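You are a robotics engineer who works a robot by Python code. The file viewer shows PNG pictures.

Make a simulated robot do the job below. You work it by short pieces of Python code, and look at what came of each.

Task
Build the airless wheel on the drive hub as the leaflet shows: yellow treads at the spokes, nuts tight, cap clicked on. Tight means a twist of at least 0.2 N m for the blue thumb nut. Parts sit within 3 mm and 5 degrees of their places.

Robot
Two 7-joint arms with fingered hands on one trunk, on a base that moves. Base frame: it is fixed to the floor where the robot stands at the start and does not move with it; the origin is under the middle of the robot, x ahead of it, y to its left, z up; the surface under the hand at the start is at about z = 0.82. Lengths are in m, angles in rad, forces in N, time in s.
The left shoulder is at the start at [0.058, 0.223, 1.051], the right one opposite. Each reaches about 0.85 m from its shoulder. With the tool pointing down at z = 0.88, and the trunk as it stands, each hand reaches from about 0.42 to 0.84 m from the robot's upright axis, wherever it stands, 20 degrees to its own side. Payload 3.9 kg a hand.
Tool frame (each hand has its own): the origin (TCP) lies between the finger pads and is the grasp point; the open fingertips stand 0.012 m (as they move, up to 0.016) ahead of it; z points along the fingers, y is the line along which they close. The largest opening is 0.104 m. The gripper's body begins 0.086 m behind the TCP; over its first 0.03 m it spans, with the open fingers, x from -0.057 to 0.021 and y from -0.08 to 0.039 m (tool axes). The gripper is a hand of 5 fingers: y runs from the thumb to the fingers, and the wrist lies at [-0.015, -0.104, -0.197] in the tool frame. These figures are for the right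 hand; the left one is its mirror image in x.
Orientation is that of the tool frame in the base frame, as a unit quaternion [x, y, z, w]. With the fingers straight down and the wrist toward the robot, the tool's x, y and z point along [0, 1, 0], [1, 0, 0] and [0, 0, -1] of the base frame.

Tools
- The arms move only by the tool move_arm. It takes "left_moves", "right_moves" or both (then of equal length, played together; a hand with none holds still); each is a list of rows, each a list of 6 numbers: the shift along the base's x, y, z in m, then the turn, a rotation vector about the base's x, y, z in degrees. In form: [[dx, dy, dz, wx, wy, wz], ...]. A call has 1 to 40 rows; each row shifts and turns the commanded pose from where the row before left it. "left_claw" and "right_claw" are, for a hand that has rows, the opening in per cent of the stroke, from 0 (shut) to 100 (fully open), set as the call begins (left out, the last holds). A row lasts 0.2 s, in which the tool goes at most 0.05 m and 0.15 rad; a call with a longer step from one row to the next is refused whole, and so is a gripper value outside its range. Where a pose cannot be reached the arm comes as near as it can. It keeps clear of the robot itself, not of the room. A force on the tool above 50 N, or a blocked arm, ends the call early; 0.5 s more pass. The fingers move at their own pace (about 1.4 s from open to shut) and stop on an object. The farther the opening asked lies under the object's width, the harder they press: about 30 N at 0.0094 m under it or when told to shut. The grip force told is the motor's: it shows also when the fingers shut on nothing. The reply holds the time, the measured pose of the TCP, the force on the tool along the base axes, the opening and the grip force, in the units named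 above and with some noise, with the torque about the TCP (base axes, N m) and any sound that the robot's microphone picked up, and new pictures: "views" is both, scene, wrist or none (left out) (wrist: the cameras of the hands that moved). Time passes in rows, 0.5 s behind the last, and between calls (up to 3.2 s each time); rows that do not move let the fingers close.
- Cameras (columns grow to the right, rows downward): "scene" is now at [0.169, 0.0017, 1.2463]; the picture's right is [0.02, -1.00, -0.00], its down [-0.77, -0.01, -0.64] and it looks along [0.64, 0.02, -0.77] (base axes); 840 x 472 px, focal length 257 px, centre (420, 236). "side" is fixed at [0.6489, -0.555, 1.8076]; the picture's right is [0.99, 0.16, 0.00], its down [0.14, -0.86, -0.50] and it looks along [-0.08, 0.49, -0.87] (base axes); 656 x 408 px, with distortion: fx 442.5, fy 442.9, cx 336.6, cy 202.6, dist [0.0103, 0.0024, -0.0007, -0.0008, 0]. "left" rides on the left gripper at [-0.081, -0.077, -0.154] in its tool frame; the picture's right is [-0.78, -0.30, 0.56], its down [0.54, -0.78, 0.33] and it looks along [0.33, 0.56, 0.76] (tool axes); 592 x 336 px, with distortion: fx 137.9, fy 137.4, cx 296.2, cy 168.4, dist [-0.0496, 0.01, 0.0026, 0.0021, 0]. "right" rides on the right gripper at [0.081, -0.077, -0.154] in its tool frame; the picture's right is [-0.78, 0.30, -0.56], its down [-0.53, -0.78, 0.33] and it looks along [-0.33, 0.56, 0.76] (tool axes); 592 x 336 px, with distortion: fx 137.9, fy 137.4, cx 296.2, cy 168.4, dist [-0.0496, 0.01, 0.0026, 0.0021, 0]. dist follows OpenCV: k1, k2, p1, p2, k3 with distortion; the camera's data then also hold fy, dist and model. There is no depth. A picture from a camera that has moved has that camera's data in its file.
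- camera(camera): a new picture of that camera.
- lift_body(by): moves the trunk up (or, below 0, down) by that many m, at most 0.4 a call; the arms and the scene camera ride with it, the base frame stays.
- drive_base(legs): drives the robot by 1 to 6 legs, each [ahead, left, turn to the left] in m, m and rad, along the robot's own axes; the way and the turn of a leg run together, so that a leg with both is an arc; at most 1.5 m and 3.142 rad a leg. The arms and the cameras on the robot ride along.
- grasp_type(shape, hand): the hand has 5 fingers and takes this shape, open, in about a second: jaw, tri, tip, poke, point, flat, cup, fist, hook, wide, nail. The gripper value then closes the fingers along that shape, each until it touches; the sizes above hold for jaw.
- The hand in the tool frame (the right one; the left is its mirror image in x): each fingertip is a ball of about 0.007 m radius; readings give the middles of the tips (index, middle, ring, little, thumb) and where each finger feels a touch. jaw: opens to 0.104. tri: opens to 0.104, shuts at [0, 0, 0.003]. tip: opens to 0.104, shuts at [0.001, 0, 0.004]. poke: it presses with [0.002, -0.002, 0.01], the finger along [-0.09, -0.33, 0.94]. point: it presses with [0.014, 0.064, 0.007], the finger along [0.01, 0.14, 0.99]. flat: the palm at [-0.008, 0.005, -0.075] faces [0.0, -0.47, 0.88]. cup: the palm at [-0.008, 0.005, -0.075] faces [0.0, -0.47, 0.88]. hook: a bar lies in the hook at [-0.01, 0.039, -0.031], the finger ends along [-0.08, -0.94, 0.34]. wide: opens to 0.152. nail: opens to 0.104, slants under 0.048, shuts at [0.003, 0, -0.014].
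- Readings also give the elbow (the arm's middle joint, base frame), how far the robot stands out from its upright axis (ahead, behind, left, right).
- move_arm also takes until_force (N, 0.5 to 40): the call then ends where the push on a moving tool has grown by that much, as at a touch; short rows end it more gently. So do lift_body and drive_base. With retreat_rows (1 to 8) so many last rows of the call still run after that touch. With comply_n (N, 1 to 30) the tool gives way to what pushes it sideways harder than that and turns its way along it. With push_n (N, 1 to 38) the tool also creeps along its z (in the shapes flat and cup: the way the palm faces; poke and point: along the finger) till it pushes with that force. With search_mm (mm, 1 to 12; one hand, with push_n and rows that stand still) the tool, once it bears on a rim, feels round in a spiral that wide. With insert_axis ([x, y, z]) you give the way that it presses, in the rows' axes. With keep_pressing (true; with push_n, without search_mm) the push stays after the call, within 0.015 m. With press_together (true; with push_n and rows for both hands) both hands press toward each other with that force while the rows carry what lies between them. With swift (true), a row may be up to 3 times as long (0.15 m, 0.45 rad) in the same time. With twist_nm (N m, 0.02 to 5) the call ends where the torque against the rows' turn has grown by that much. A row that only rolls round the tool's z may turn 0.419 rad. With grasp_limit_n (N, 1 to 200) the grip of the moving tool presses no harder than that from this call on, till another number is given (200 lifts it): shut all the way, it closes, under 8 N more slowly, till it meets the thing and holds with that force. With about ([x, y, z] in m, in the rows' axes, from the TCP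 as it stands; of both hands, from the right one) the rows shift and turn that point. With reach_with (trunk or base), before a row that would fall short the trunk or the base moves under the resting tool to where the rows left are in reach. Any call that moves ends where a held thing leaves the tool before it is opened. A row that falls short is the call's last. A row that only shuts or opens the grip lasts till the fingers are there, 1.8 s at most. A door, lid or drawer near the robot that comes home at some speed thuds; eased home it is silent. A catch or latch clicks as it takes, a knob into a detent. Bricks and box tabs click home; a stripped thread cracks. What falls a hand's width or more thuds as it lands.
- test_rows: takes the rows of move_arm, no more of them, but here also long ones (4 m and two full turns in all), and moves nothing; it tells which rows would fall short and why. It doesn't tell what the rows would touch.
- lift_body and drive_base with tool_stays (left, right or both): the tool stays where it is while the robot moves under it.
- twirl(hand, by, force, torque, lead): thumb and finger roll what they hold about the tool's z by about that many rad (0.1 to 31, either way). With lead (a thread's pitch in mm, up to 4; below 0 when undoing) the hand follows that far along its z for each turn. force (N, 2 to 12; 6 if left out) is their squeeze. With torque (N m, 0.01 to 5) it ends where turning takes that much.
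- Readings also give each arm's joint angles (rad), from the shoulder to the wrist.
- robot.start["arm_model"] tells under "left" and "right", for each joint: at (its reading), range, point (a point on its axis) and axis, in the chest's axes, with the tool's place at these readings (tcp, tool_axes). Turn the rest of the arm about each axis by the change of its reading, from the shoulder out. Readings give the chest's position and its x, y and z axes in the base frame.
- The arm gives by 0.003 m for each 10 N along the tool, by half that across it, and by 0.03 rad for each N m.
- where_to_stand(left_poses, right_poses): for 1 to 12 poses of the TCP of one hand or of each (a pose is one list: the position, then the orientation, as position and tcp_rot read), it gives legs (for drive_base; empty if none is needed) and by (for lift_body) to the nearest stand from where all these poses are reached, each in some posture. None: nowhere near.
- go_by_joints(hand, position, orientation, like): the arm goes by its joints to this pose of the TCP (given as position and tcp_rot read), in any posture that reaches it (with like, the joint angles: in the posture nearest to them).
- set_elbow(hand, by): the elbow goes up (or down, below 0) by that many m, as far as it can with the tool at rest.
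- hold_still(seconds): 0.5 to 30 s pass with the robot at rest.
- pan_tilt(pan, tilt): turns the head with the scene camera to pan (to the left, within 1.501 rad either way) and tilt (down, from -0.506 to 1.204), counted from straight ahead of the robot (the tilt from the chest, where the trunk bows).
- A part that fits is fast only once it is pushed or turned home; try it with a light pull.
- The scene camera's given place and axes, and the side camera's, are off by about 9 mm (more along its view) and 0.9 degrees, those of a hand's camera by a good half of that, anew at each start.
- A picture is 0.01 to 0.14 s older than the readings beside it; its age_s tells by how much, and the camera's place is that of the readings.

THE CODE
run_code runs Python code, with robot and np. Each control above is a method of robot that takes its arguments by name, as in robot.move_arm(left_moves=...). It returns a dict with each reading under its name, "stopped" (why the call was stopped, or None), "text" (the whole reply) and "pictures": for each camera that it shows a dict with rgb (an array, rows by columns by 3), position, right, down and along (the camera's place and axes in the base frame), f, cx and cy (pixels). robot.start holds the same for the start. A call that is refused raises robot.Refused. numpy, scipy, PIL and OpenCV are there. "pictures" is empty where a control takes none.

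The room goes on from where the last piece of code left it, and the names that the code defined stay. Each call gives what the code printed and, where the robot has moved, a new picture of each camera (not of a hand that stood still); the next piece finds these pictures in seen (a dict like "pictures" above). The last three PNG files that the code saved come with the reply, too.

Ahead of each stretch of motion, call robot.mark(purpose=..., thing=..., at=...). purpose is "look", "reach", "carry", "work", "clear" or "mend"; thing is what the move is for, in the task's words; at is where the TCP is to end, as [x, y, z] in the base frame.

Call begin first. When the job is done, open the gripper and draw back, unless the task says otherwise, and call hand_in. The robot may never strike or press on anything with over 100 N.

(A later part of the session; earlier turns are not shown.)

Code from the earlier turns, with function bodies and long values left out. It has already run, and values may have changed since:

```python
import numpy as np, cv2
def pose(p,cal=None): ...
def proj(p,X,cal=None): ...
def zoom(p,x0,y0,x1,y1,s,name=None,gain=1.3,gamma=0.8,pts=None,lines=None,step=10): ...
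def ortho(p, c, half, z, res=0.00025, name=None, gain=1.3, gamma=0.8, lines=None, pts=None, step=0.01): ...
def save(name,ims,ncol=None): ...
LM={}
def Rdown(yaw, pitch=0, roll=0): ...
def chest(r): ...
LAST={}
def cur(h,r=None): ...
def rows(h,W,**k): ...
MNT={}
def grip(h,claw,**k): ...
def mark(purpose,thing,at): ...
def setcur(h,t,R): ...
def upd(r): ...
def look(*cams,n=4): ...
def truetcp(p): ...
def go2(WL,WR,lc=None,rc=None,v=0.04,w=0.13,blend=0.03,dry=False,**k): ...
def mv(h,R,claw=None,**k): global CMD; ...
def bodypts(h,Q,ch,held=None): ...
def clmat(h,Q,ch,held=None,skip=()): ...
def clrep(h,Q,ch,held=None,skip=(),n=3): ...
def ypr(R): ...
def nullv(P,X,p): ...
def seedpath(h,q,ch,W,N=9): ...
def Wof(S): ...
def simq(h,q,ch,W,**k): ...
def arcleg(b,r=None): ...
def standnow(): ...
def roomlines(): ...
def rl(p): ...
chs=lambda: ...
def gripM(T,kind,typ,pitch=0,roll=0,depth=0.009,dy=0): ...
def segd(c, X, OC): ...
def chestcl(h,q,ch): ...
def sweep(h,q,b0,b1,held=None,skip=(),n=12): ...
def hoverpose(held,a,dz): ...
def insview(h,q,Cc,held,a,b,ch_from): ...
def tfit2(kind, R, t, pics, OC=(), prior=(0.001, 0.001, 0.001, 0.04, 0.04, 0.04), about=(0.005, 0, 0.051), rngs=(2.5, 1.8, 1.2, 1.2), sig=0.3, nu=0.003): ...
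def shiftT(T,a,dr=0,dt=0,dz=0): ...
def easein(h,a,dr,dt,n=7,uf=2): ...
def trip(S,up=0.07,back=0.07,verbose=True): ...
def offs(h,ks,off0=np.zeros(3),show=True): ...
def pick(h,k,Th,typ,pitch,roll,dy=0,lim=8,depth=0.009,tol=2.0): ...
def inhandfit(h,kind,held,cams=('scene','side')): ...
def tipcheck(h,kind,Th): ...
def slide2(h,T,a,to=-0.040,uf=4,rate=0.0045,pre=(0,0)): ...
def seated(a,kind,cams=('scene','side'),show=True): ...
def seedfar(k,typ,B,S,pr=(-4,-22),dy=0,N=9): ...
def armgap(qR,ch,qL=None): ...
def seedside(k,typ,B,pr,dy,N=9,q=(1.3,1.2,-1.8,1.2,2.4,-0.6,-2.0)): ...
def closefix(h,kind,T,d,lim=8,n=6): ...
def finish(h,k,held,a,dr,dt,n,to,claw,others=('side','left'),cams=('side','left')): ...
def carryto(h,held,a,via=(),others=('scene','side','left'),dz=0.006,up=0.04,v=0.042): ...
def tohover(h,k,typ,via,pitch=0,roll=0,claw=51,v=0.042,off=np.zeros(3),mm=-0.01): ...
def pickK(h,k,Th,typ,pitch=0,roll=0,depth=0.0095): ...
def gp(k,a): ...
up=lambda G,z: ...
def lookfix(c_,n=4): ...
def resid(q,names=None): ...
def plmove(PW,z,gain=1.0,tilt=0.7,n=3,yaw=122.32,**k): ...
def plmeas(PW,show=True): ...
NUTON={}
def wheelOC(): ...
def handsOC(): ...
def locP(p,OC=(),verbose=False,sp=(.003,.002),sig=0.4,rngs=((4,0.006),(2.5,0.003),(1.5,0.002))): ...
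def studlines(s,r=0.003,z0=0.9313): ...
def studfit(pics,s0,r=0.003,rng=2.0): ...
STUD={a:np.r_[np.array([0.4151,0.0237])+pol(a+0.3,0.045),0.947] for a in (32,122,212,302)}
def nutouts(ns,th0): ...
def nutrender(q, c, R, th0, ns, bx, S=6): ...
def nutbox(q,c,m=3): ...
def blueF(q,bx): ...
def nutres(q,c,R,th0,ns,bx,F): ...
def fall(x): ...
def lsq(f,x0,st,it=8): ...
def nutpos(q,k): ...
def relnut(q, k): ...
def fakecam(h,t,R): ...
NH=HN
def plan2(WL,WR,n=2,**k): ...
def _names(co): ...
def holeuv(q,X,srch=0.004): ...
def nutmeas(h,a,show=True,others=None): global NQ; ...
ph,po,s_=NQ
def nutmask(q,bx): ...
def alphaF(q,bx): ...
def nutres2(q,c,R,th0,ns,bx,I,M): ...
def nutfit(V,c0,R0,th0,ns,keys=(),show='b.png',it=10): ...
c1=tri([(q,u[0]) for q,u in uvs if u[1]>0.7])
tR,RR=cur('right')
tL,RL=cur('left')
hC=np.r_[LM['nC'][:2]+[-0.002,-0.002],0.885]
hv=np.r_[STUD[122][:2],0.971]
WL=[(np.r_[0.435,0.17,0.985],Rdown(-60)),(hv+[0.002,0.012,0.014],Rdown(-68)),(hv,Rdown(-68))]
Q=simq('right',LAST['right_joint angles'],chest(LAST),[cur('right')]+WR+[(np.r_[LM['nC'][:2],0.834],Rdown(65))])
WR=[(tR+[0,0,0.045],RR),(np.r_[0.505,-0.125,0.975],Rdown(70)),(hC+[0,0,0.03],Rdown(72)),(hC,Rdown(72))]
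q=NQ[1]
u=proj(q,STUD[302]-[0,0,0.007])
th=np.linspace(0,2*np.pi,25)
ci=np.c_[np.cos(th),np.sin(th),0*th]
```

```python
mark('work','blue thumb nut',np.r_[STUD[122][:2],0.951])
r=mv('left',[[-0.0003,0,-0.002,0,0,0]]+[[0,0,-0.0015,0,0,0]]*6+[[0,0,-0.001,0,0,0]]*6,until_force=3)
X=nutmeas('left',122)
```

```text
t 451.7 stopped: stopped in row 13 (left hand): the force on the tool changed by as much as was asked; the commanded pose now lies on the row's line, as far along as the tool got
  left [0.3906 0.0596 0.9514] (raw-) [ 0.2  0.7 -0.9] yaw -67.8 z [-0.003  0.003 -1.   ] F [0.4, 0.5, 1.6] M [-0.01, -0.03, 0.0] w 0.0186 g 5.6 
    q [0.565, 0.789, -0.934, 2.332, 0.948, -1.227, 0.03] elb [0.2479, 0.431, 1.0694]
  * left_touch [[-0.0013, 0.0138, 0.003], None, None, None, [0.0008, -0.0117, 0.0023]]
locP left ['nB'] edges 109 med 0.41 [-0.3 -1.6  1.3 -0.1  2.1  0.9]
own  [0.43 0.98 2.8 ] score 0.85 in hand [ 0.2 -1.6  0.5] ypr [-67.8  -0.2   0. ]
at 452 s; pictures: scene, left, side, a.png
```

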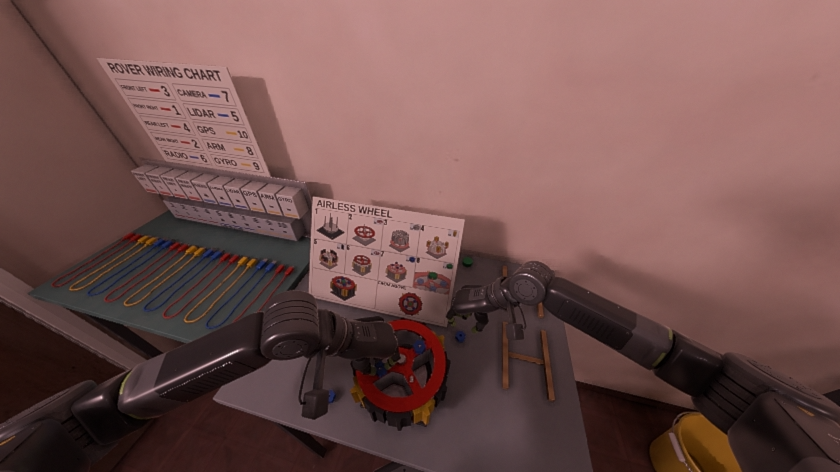

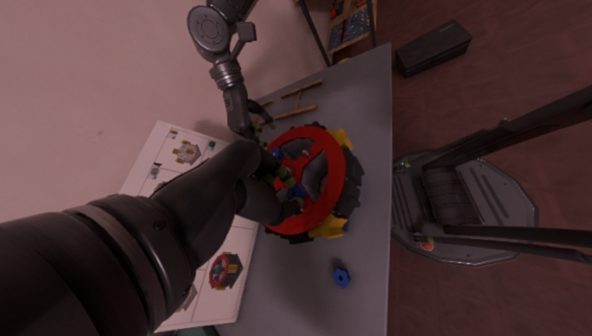

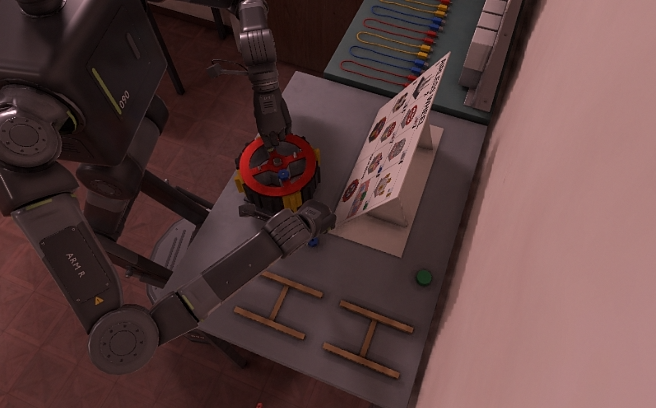

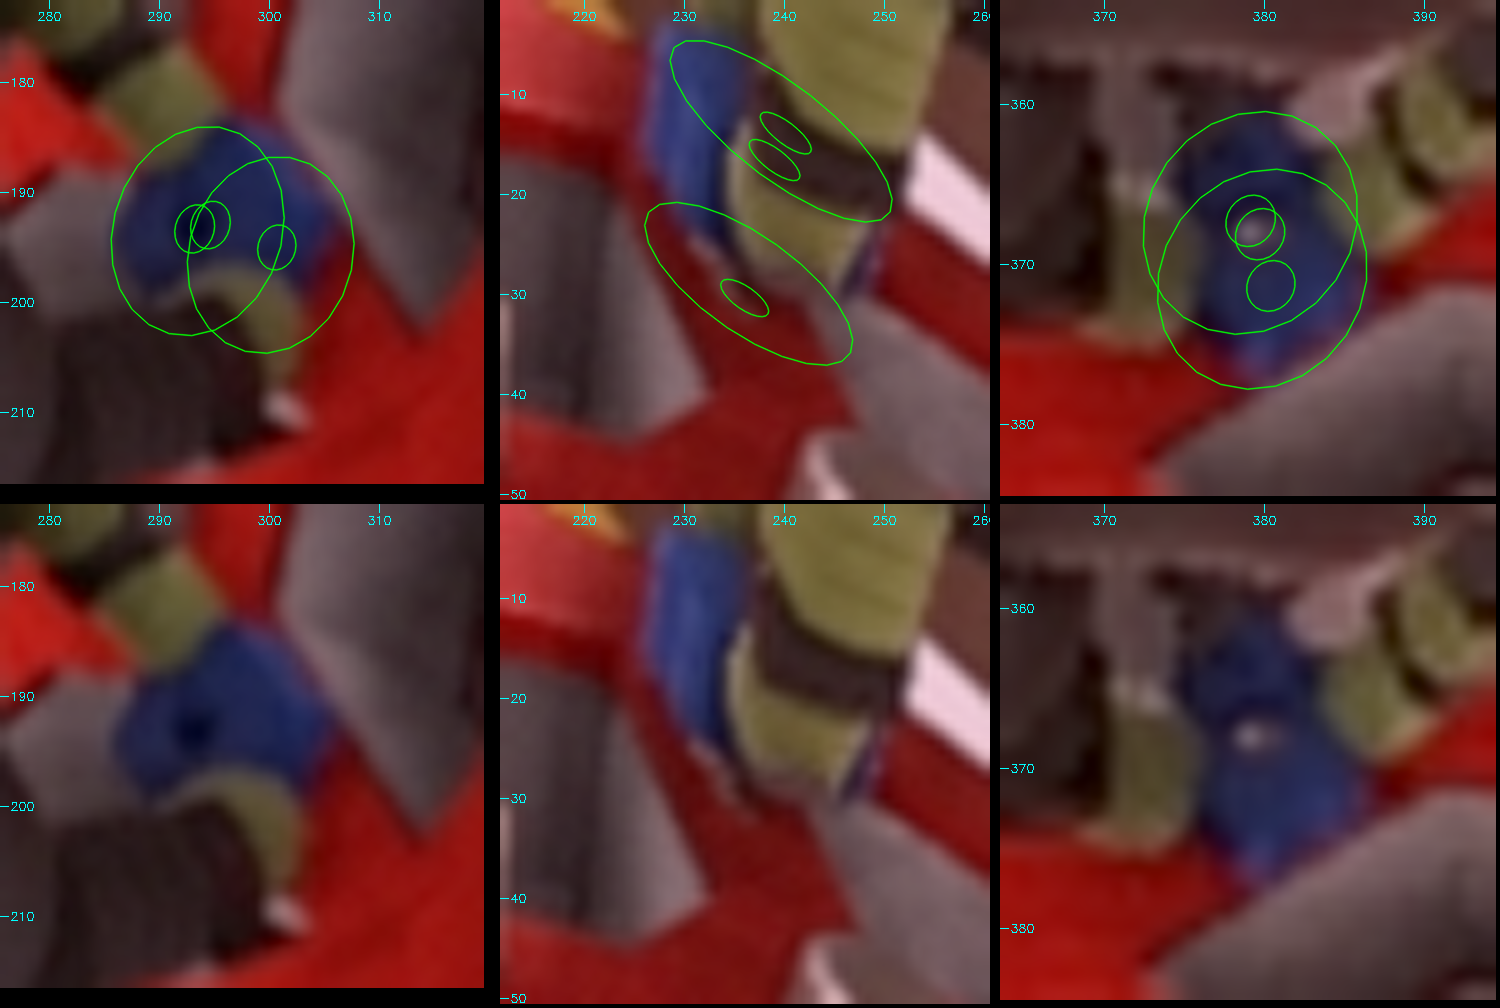

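```python
def rep(r,h): print('stopped',r['stopped']); print('\n'.join(l for l in r['text'].split('\n') if not l.startswith(('left' if h=='right' else 'right','trunk','robot x','stands','chest','head'))))
def nutz(a,z0=0.947,cams=None,show=True):
    Q=look(*(cams or ('right','left','scene')),n=6); OC=handsOC(); th=np.linspace(0,2*np.pi,25); ci=np.c_[np.cos(th),np.sin(th),0*th]; ims=[]
    for q in Q:
        locP(q,OC)
        if q['cam'] in MNT: setcur(q['cam'],*truetcp(q))
        u=proj(q,STUD[a]-[0,0,0.007]); w=max(12,np.linalg.norm(proj(q,STUD[a]+0.027*pose(q)[0][:,0])-proj(q,STUD[a])))
        ims+=[zoom(q,u[0]-w,u[1]-w,u[0]+w,u[1]+w,int(250/w),gain=2,lines=ll) for ll in ([proj(q,np.r_[STUD[a][:2],z]+ci*r_) for z,r_ in((z0,0.0125),(0.947,0.003),(0.9317,0.0125))],None)]
    if show: save('a.png',ims[::2]+ims[1::2],len(Q))
    global NQ; NQ=Q
    return Q
mark('work','blue thumb nut',np.r_[STUD[122][:2],0.9445])
d=cur('left')[1]@[0,-0.0006,0.0023]
r=mv('left',[[0]*6,np.r_[d,0,0,0]],claw=30,grasp_limit_n=200)
r=upd(robot.twirl(hand='left',by=21,force=6,torque=0.3,lead=1.0)); rep(r,'left')
Q=nutz(122); print(cur('left')[0]-STUD[122])
```

```text
t 453.3 stopped: None
  left [0.3899 0.0583 0.9491] (raw-) [ 1.2  0.1 -1.3] yaw -67.9 z [-0.004  0.004 -1.   ] F [-0.5, 1.0, 0.0] M [0.04, -0.03, 0.03] w 0.0337 g 0.0 
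    q [0.56, 0.789, -0.937, 2.33, 0.942, -1.222, 0.026] elb [0.2482, 0.4302, 1.0682]
stopped None
t: 514.9
left_position: [0.3902, 0.0598, 0.9464]
left_tcp_rot: [0.982, 0.187, -0.001, -0.002]
left_contact_force: [-0.1, 0.4, -0.5]
left_mean force: [0.13, 0.22, 0.06]
left_moment: [-0.01, -0.01, 0.0]
left_gripper_width: 0.0276
left_grip_force: 0.2
left_shape: tip
left_fingertips: [[-0.009, 0.0197, 0.004], [0.0079, -0.004, -0.0506], [0.0253, -0.0071, -0.0586], [0.0363, -0.0065, -0.0644], [0.0085, -0.0201, 0.0027]]
left_joint angles: [0.56, 0.789, -0.941, 2.323, 0.944, -1.216, 0.016]
left_elbow: [0.2482, 0.4302, 1.0682]
fingers rolled: 20.385
strokes: 30
[ 0.0005 -0.0006 -0.0002]
at 515 s; pictures: scene, left, side, a.png
```

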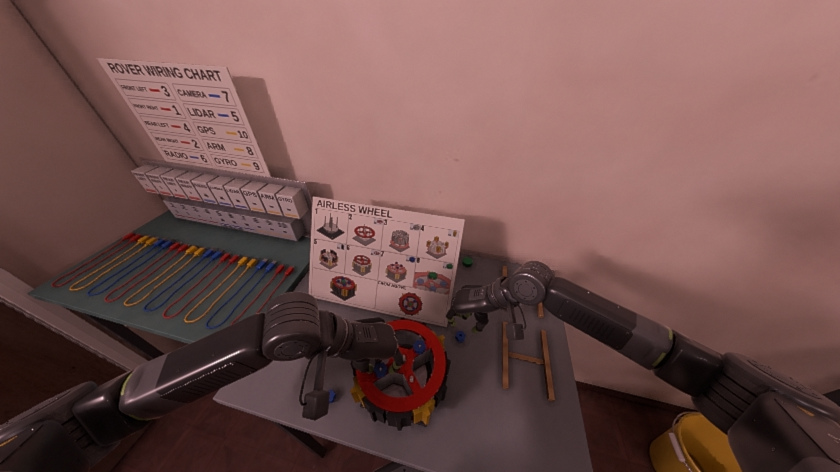

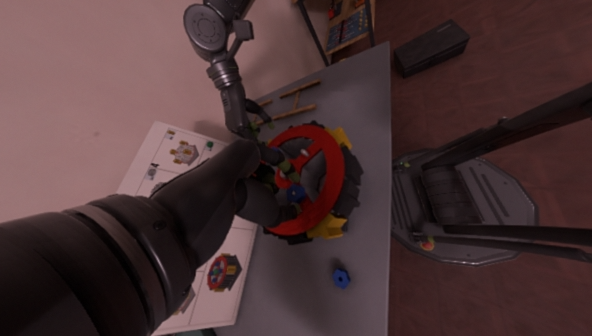

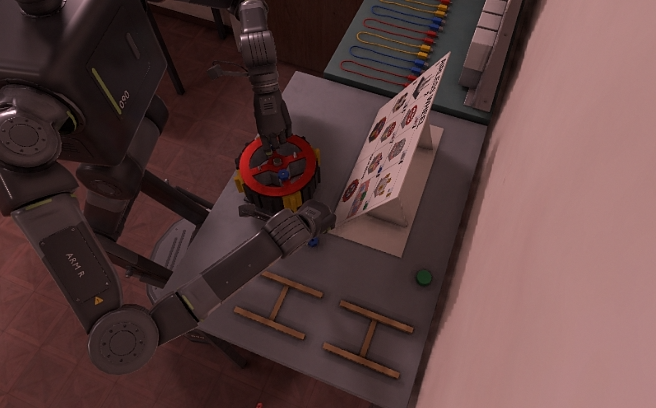

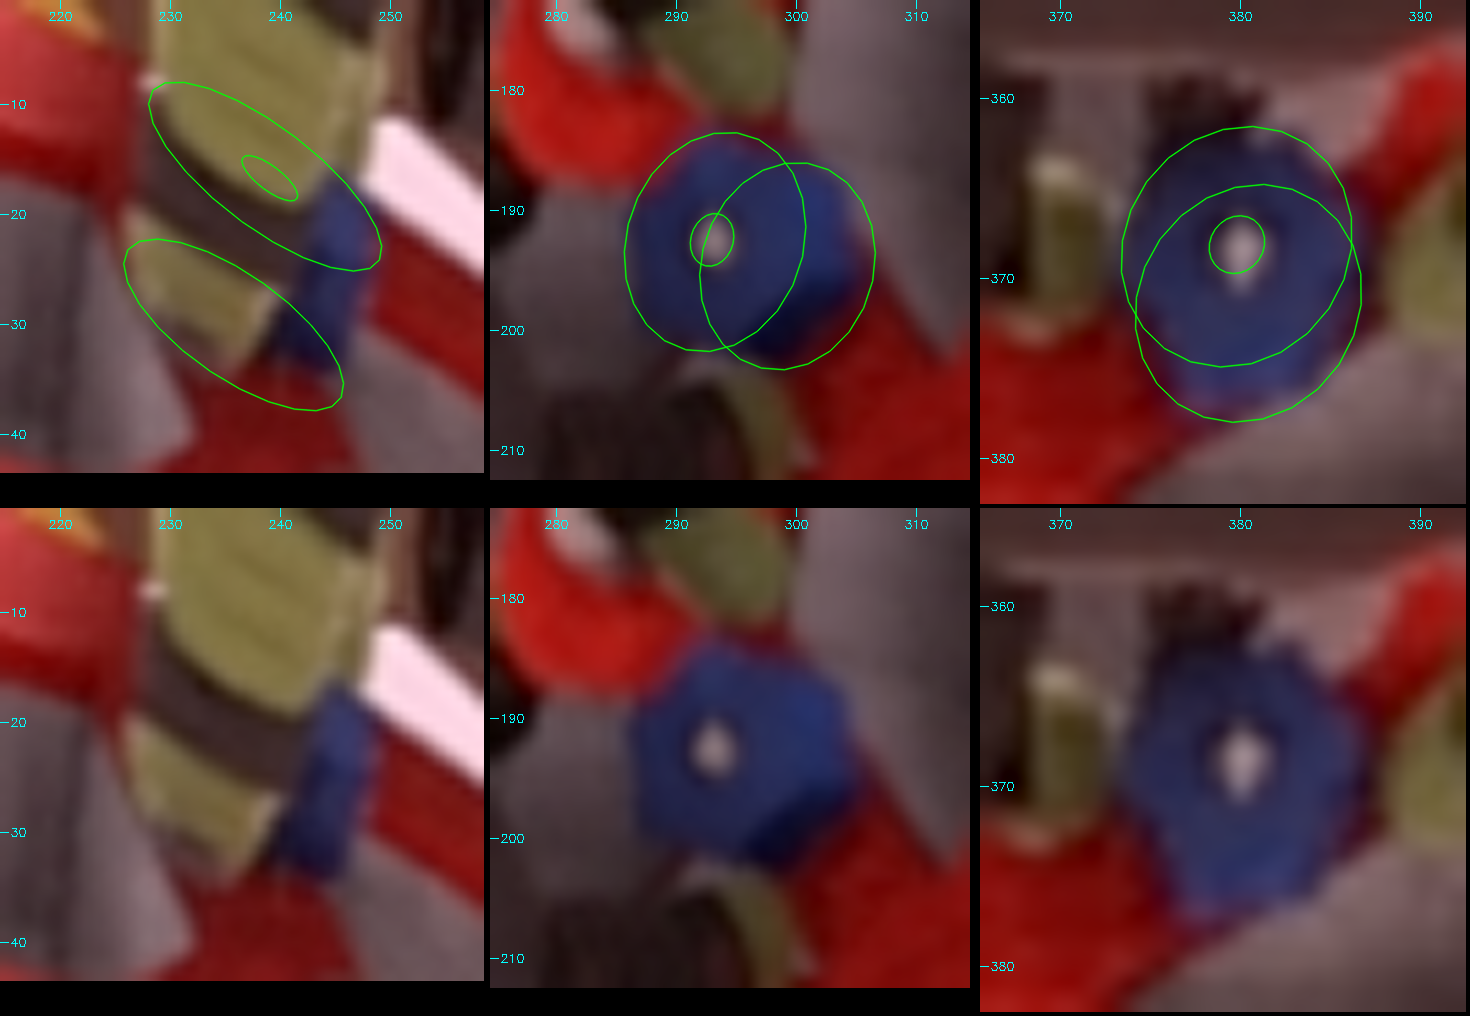

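```python
mark('work','blue thumb nut',np.r_[STUD[122][:2],0.9425])
r=upd(robot.twirl(hand='left',by=25,force=6,torque=0.3,lead=1.4)); rep(r,'left')
Q=nutz(122,0.944); print(cur('left')[0]-STUD[122])
```

```text
stopped the grip shut on nothing
t: 556.6
left_position: [0.3919, 0.0642, 0.9567]
left_tcp_rot: [0.841, -0.541, -0.005, 0.002]
left_contact_force: [-5.5, -3.3, -1.3]
left_mean force: [-3.51, -3.51, -0.37]
left_moment: [0.01, 0.05, -0.01]
left_gripper_width: 0.0087
left_grip_force: 8.8
left_shape: tip
left_fingertips: [[0.0001, 0.0151, 0.0036], [0.0101, -0.0029, -0.0576], [0.0247, -0.0057, -0.0639], [0.0355, -0.0068, -0.0686], [-0.0012, 0.0023, -0.0012]]
left_touch: [[0.0031, 0.0137, 0.0103], -, -, -, -]
left_joint angles: [1.107, 0.569, -1.36, 1.831, 1.838, -1.578, -1.492]
left_elbow: [0.3677, 0.3687, 1.1473]
fingers rolled: 6.039
strokes: 10
stopped: the grip shut on nothing
[-0.0004  0.0036  0.009 ]
at 557 s; pictures: scene, left, side, a.png
```

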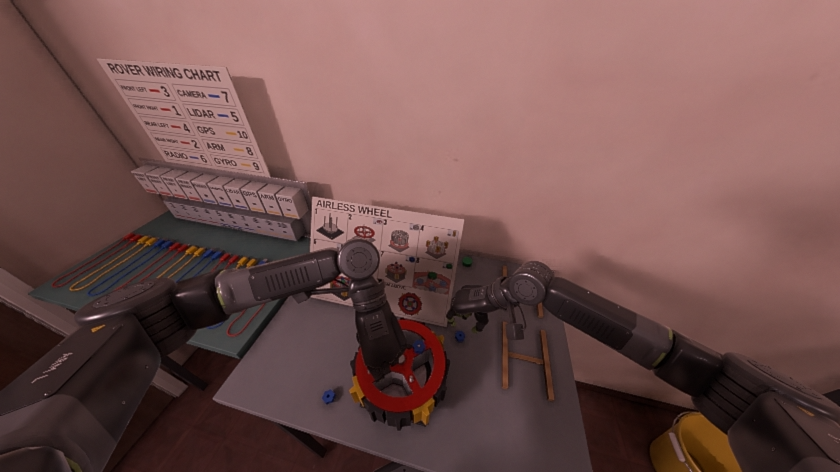

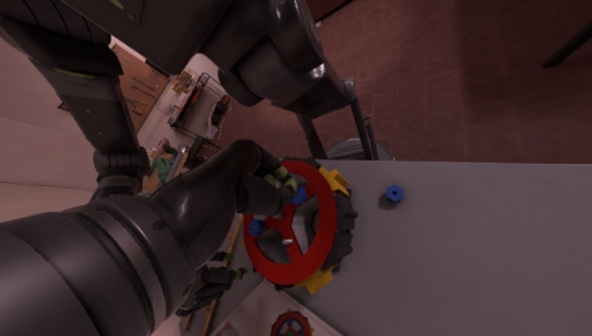

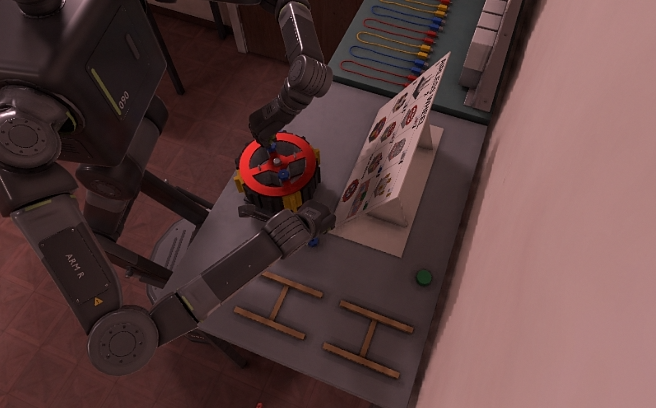

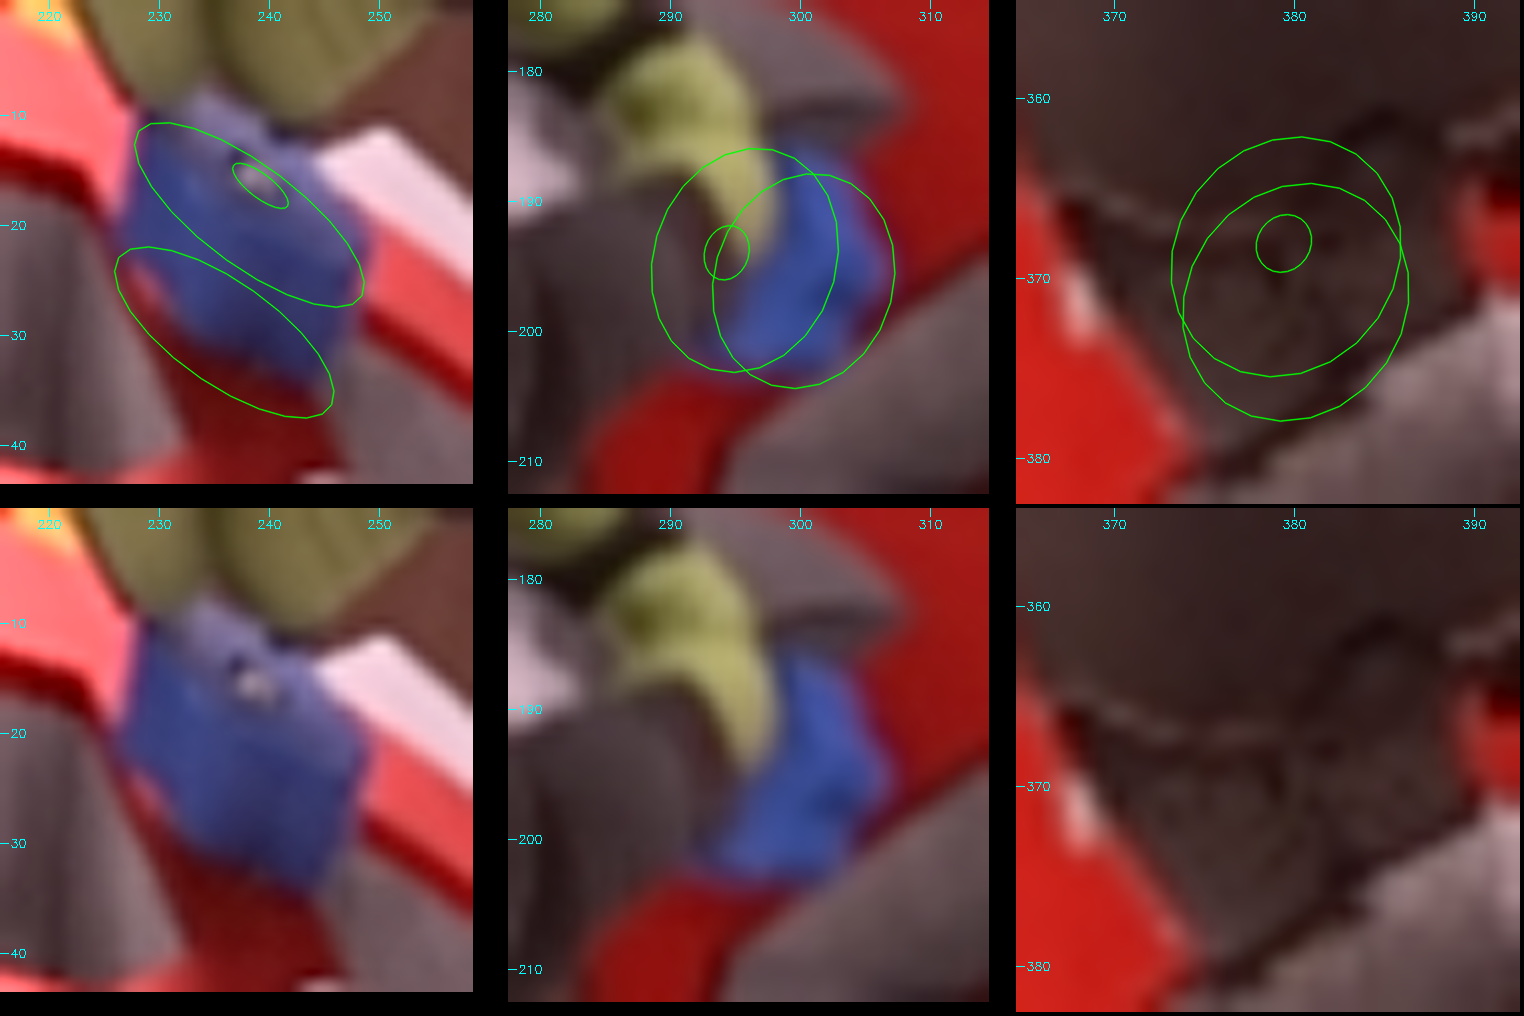

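```python
NUTON[122]=0.9475
tL,RL=cur('left'); print(ypr(RL))
g=np.r_[STUD[122][:2],0.9435]
W=[(np.r_[STUD[122][:2],0.956],Rdown(-118)),(g,Rdown(-105))]
Q=simq('left',LAST['left_joint angles'],chest(LAST),[cur('left')]+W,v=0.01); clrep('left',Q,chest(LAST),n=3)
mark('mend','blue thumb nut',g)
R_=[[0]*6]*2+rows('left',W,v=0.008,w=0.12,blend=0.005)
r=mv('left',R_,claw=37,until_force=8)
Q=nutz(122,0.9475); print((cur('left')[0]-g)*1000, ypr(cur('left')[1]), r['left_fingertips'])
```

```text
[-155.4217    0.5744   -0.3148]
[0.367 0.149 0.956] ypr [-155.    1.   -0.] [ 1.11  0.57 -1.36  1.82  1.84 -1.58 -1.5 ] [(-4, 'wheel', 'thumb2'), (3, 'wheel', 'index2'), (29, 'wheel', 'curl')]
[0.367 0.149 0.956] ypr [-153.    1.   -0.] [ 1.1   0.58 -1.35  1.83  1.84 -1.56 -1.46] [(-3, 'wheel', 'thumb2'), (2, 'wheel', 'index2'), (29, 'wheel', 'curl')]
[0.367 0.148 0.956] ypr [-147.    0.   -0.] [ 1.09  0.61 -1.34  1.86  1.82 -1.5  -1.38] [(-1, 'wheel', 'index2'), (-1, 'wheel', 'thumb2'), (29, 'wheel', 'curl')]
[0.367 0.148 0.956] ypr [-140.    0.   -0.] [ 1.07  0.65 -1.33  1.9   1.8  -1.43 -1.29] [(-4, 'wheel', 'index2'), (2, 'wheel', 'thumb2'), (29, 'wheel', 'curl')]
[0.368 0.147 0.955] ypr [-133.    0.   -0.] [ 1.06  0.69 -1.32  1.93  1.77 -1.36 -1.18] [(-7, 'wheel', 'index2'), (4, 'wheel', 'thumb2'), (28, 'wheel', 'curl')]
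[0.368 0.146 0.954] ypr [-125.    0.   -0.] [ 1.04  0.72 -1.31  1.97  1.73 -1.29 -1.08] [(-8, 'wheel', 'index2'), (6, 'wheel', 'thumb2'), (27, 'wheel', 'curl')]
[0.368 0.146 0.951] ypr [-118.    0.   -0.] [ 1.02  0.76 -1.31  2.01  1.68 -1.22 -0.96] [(-11, 'wheel', 'index2'), (8, 'wheel', 'thumb2'), (24, 'wheel', 'curl')]
[0.368 0.146 0.947] ypr [-112.    0.   -0.] [ 1.    0.79 -1.31  2.05  1.62 -1.15 -0.85] [(-15, 'wheel', 'index2'), (4, 'wheel', 'thumb2'), (20, 'wheel', 'curl')]
[0.368 0.146 0.945] ypr [-107.    0.   -0.] [ 0.98  0.81 -1.31  2.08  1.57 -1.11 -0.77] [(-17, 'wheel', 'index2'), (2, 'wheel', 'thumb2'), (18, 'wheel', 'curl')]
[0.368 0.146 0.944] ypr [-105.    0.    0.] [ 0.98  0.82 -1.31  2.09  1.54 -1.09 -0.73] [(-18, 'wheel', 'index2'), (0, 'wheel', 'thumb2'), (17, 'wheel', 'curl')]
t 561.6 stopped: None
  left [0.3922 0.0616 0.9451] (raw-) [-0.5 -0.6  0.2] yaw -105.0 z [-0.     0.006 -1.   ] F [-0.1, -0.4, 0.1] M [0.02, -0.02, 0.0] w 0.0394 g 0.1 
    q [0.97, 0.813, -1.307, 2.091, 1.534, -1.1, -0.721] elb [0.3093, 0.4329, 1.1392]
[2.1759 1.5607 0.0826] [-105.008    -0.3906   -0.0701] [[0.0004, 0.0268, 0.0041], [0.0086, -0.0038, -0.047], [0.0252, -0.0074, -0.0545], [0.0362, -0.008, -0.062], [0.0006, -0.0277, 0.003]]
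at 562 s; pictures: scene, left, side, a.png
```

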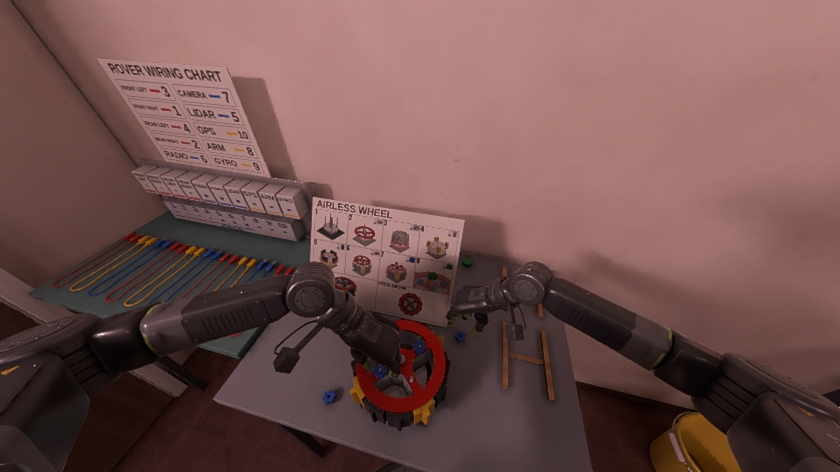

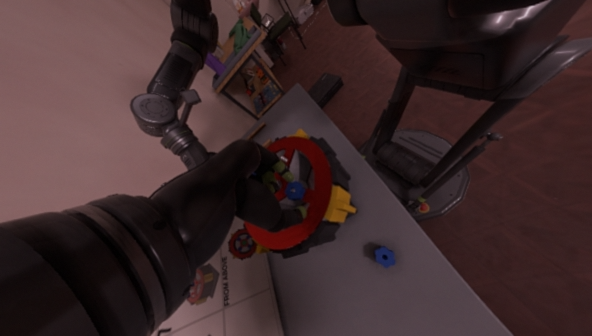

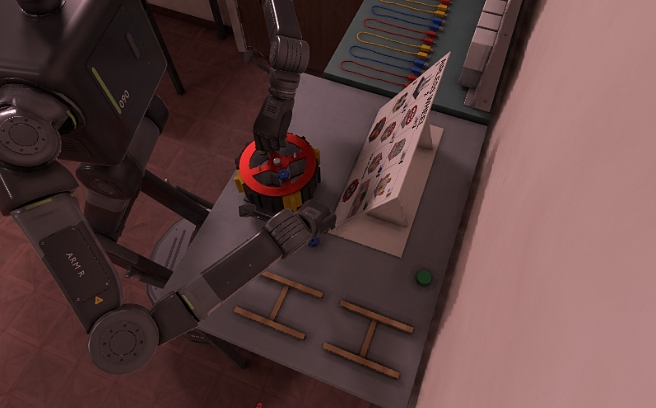

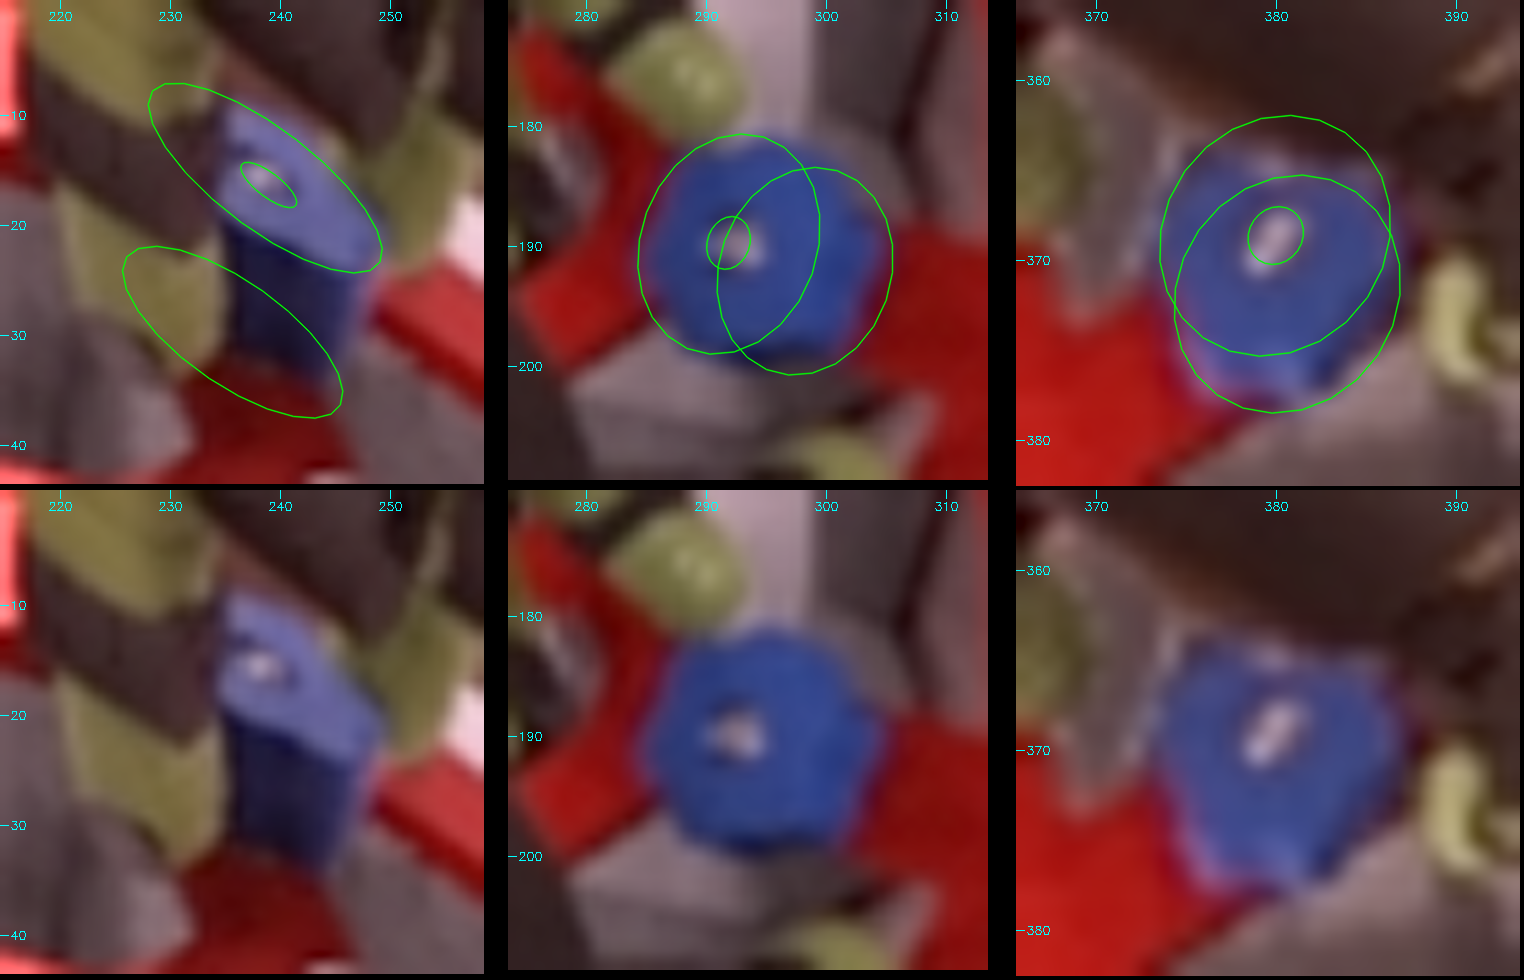

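```python
d=(g-cur('left')[0])*[0.85,0.85,0]
r=mv('left',[np.r_[d,0,0,0]])
Q0_=nutz(122,0.947,show=False); e=(cur('left')[0]-g)*1000; print(e)
def lobeviews(Q,a,z=0.947): return [ortho(q,STUD[a],0.022,z,res=0.00011,gain=2.2) for q in Q]
ims=lobeviews(Q0_,122)
if np.abs(e).max()<1.5:
    r=grip('left',0,grasp_limit_n=18)
    Q1_=nutz(122,0.947,show=False); print((cur('left')[0]-g)*1000); ims+=lobeviews(Q1_,122)
save('a.png',ims,3)
```

```text
t 562.0 stopped: None
  left [0.3915 0.0595 0.9453] (raw-) [ 0.4 -0.6 -0.5] yaw -105.1 z [ 0.001  0.006 -1.   ] F [-0.2, -0.4, -0.8] M [-0.03, 0.0, -0.01] w 0.0394 g 0.0 
    q [0.969, 0.808, -1.309, 2.094, 1.529, -1.098, -0.714] elb [0.3094, 0.4292, 1.1402]
[ 1.1852 -0.8751  0.4416]
t 563.3 stopped: None
  left [0.3916 0.0592 0.9454] (raw-) [ 0.4 -0.7 -0.6] yaw -105.1 z [ 0.001  0.006 -1.   ] F [-0.6, -1.1, 0.6] M [-0.04, -0.01, 0.0] w 0.0198 g 18.1 
    q [0.97, 0.808, -1.309, 2.094, 1.529, -1.098, -0.714] elb [0.3092, 0.4329, 1.1407]
  * left_mean force [-0.28, -0.24, 0.3]
  * left_touch [[0.0001, 0.0132, 0.0037], None, None, None, [0.0001, -0.0128, 0.0029]]
    tips [[0.0, 0.0166, 0.004], [0.0082, -0.0025, -0.0475], [0.0248, -0.0074, -0.0571], [0.0362, -0.0083, -0.0634], [0.0003, -0.018, 0.0029]]
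[ 1.2121 -0.9336  0.6018]
at 563 s; pictures: scene, left, side, a.png
```

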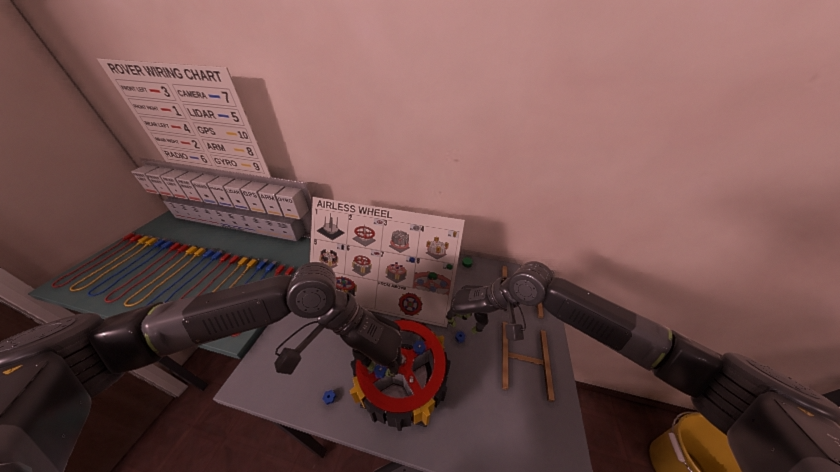

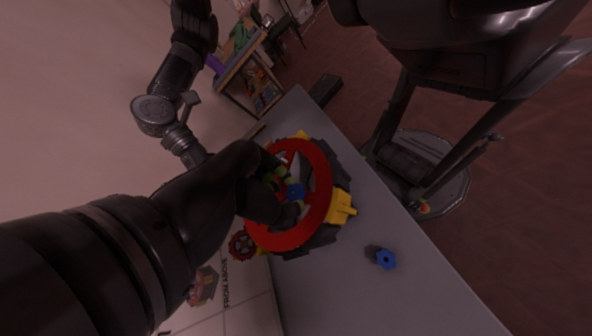

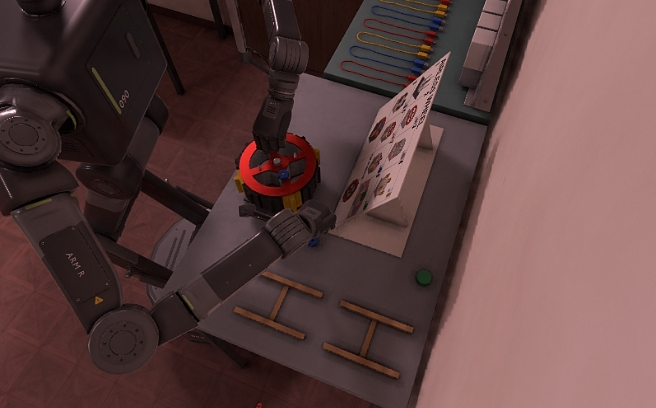

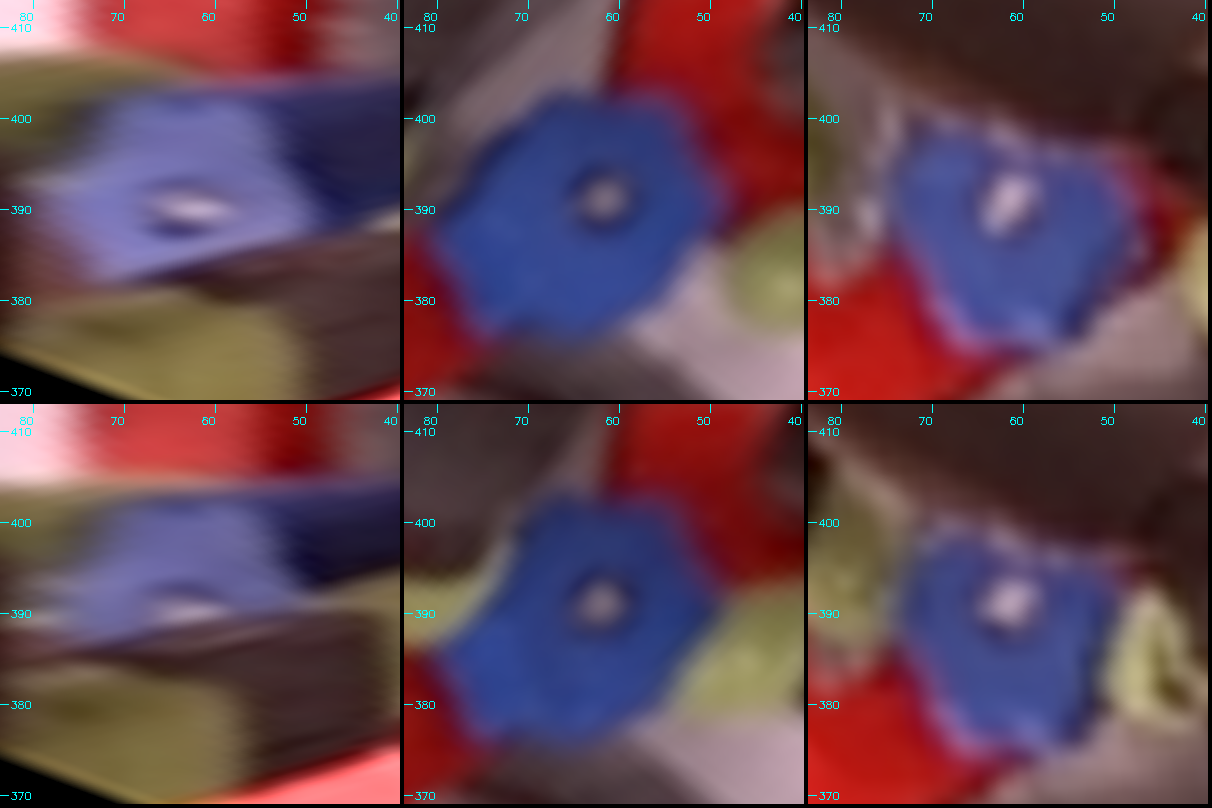

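```python
def wrench(h,a,n=12,step=4,tw=0.3):
    ab=np.r_[(STUD[a]-cur(h)[0])[:2],0]; y0=ypr(cur(h)[1])[0]
    r=mv(h,[[0,0,0,0,0,-step]]*n,twist_nm=tw,about=[float(x) for x in ab]); print('turned',(ypr(cur(h)[1])[0]-y0).round(1),r[h+'_fingertips'][0],r[h+'_fingertips'][4],r.get('sound'))
    return r
mark('work','blue thumb nut',g)
r=wrench('left',122); rep(r,'left')
Q2_=nutz(122,0.947,show=False); print((cur('left')[0]-g)*1000)
save('a.png',lobeviews(Q1_,122)+lobeviews(Q2_,122),3)
```

```text
t 566.2 stopped: None
  left [0.3818 0.0663 0.9429] (raw-) [ 0.3 -0.4 -0.4] yaw -153.0 z [-0.01   0.004 -1.   ] F [-14.4, 11.8, 0.2] M [0.01, 0.05, -0.05] w 0.012 g 17.7 
    q [1.087, 0.581, -1.386, 1.845, 1.81, -1.527, -1.464] elb [0.3615, 0.3771, 1.1405]
  * left_touch [[-0.0003, 0.0041, 0.0019], None, None, None, [-0.003, -0.0052, 0.0016]]
turned -47.8 [-0.0021, 0.0066, 0.0016] [-0.0089, -0.0001, -0.0018] None
stopped None
t: 566.2
left_position: [0.3821, 0.0659, 0.9425]
left_tcp_rot: [0.852, -0.523, -0.005, 0.001]
left_contact_force: [-14.4, 11.8, 0.2]
left_moment: [0.01, 0.05, -0.05]
left_gripper_width: 0.012
left_grip_force: 17.7
left_shape: tip
left_fingertips: [[-0.0021, 0.0066, 0.0016], [0.0078, -0.0018, -0.0587], [0.0254, -0.0039, -0.0661], [0.0369, -0.0064, -0.0707], [-0.0089, -0.0001, -0.0018]]
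left_touch: [[-0.0003, 0.0041, 0.0019], -, -, -, [-0.003, -0.0052, 0.0016]]
left_joint angles: [1.087, 0.581, -1.386, 1.845, 1.81, -1.527, -1.464]
left_elbow: [0.3615, 0.3771, 1.1405]
left joints allow a turn about the tool's z of: [2.269, -2.793]
[-8.5669  4.8373 -1.5845]
at 566 s; pictures: scene, left, side, a.png
```

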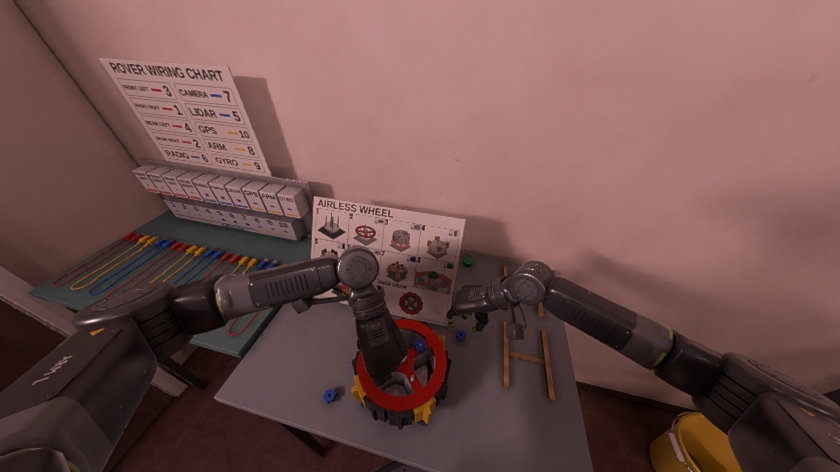

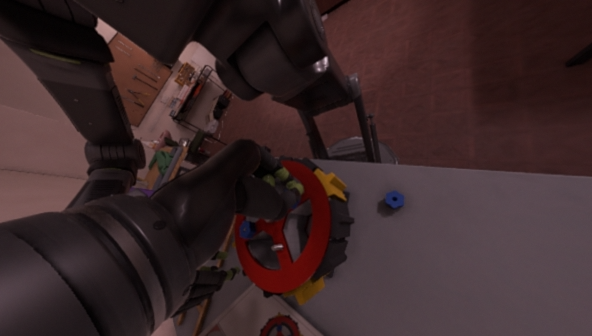

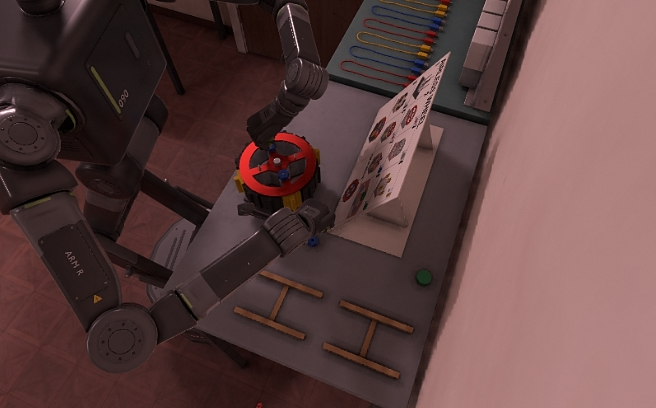

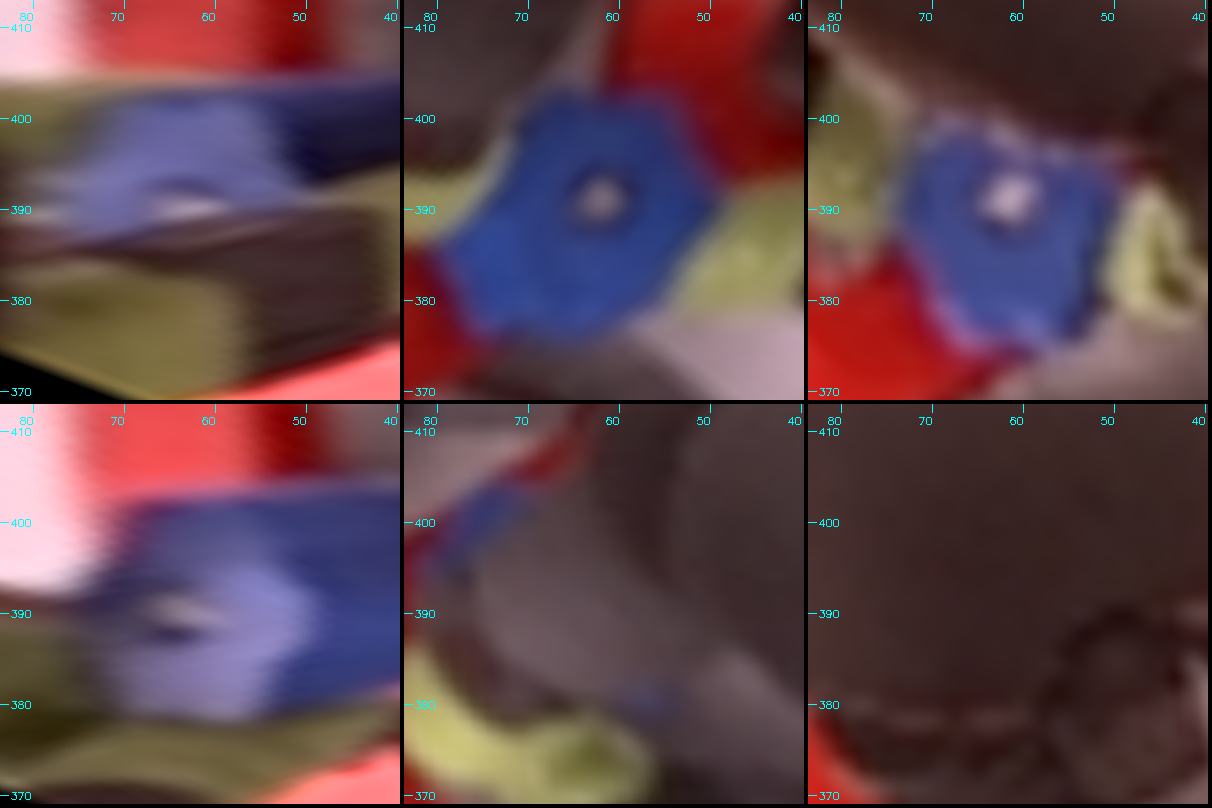

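```python
mark('mend','blue thumb nut',g)
r=mv('left',[[0]*6]*3,claw=38); print(r['left_fingertips'],r['robot x, y, heading'])
Q3_=nutz(122,0.947,show=False); print((cur('left')[0]-g)*1000)
save('a.png',lobeviews(Q0_,122)+lobeviews(Q3_,122),3)
c=robot.camera(camera='side'); print(c.keys())
```

```text
t 569.1 stopped: None
  left [0.3779 0.0651 0.9429] (raw-) [ 1.1 -1.1  0.1] yaw -153.3 z [-0.023  0.008 -1.   ] F [0.2, 0.1, 1.5] M [0.0, 0.03, 0.03] w 0.0411 g 0.0 
    q [1.08, 0.586, -1.386, 1.859, 1.815, -1.529, -1.457] elb [0.3578, 0.3759, 1.1416]
  * left_mean force [-1.83, 0.37, 1.04]
[[0.0002, 0.0267, 0.0039], [0.0093, -0.0041, -0.0471], [0.025, -0.0072, -0.0554], [0.036, -0.0075, -0.0619], [-0.0001, -0.0275, 0.0028]] [0.099, -0.0164, 0.01]
[-12.4379   4.037   -1.915 ]
dict_keys(['stopped', 'text', 'taken', 'pictures'])
at 569 s; pictures: scene, left, side, a.png
```

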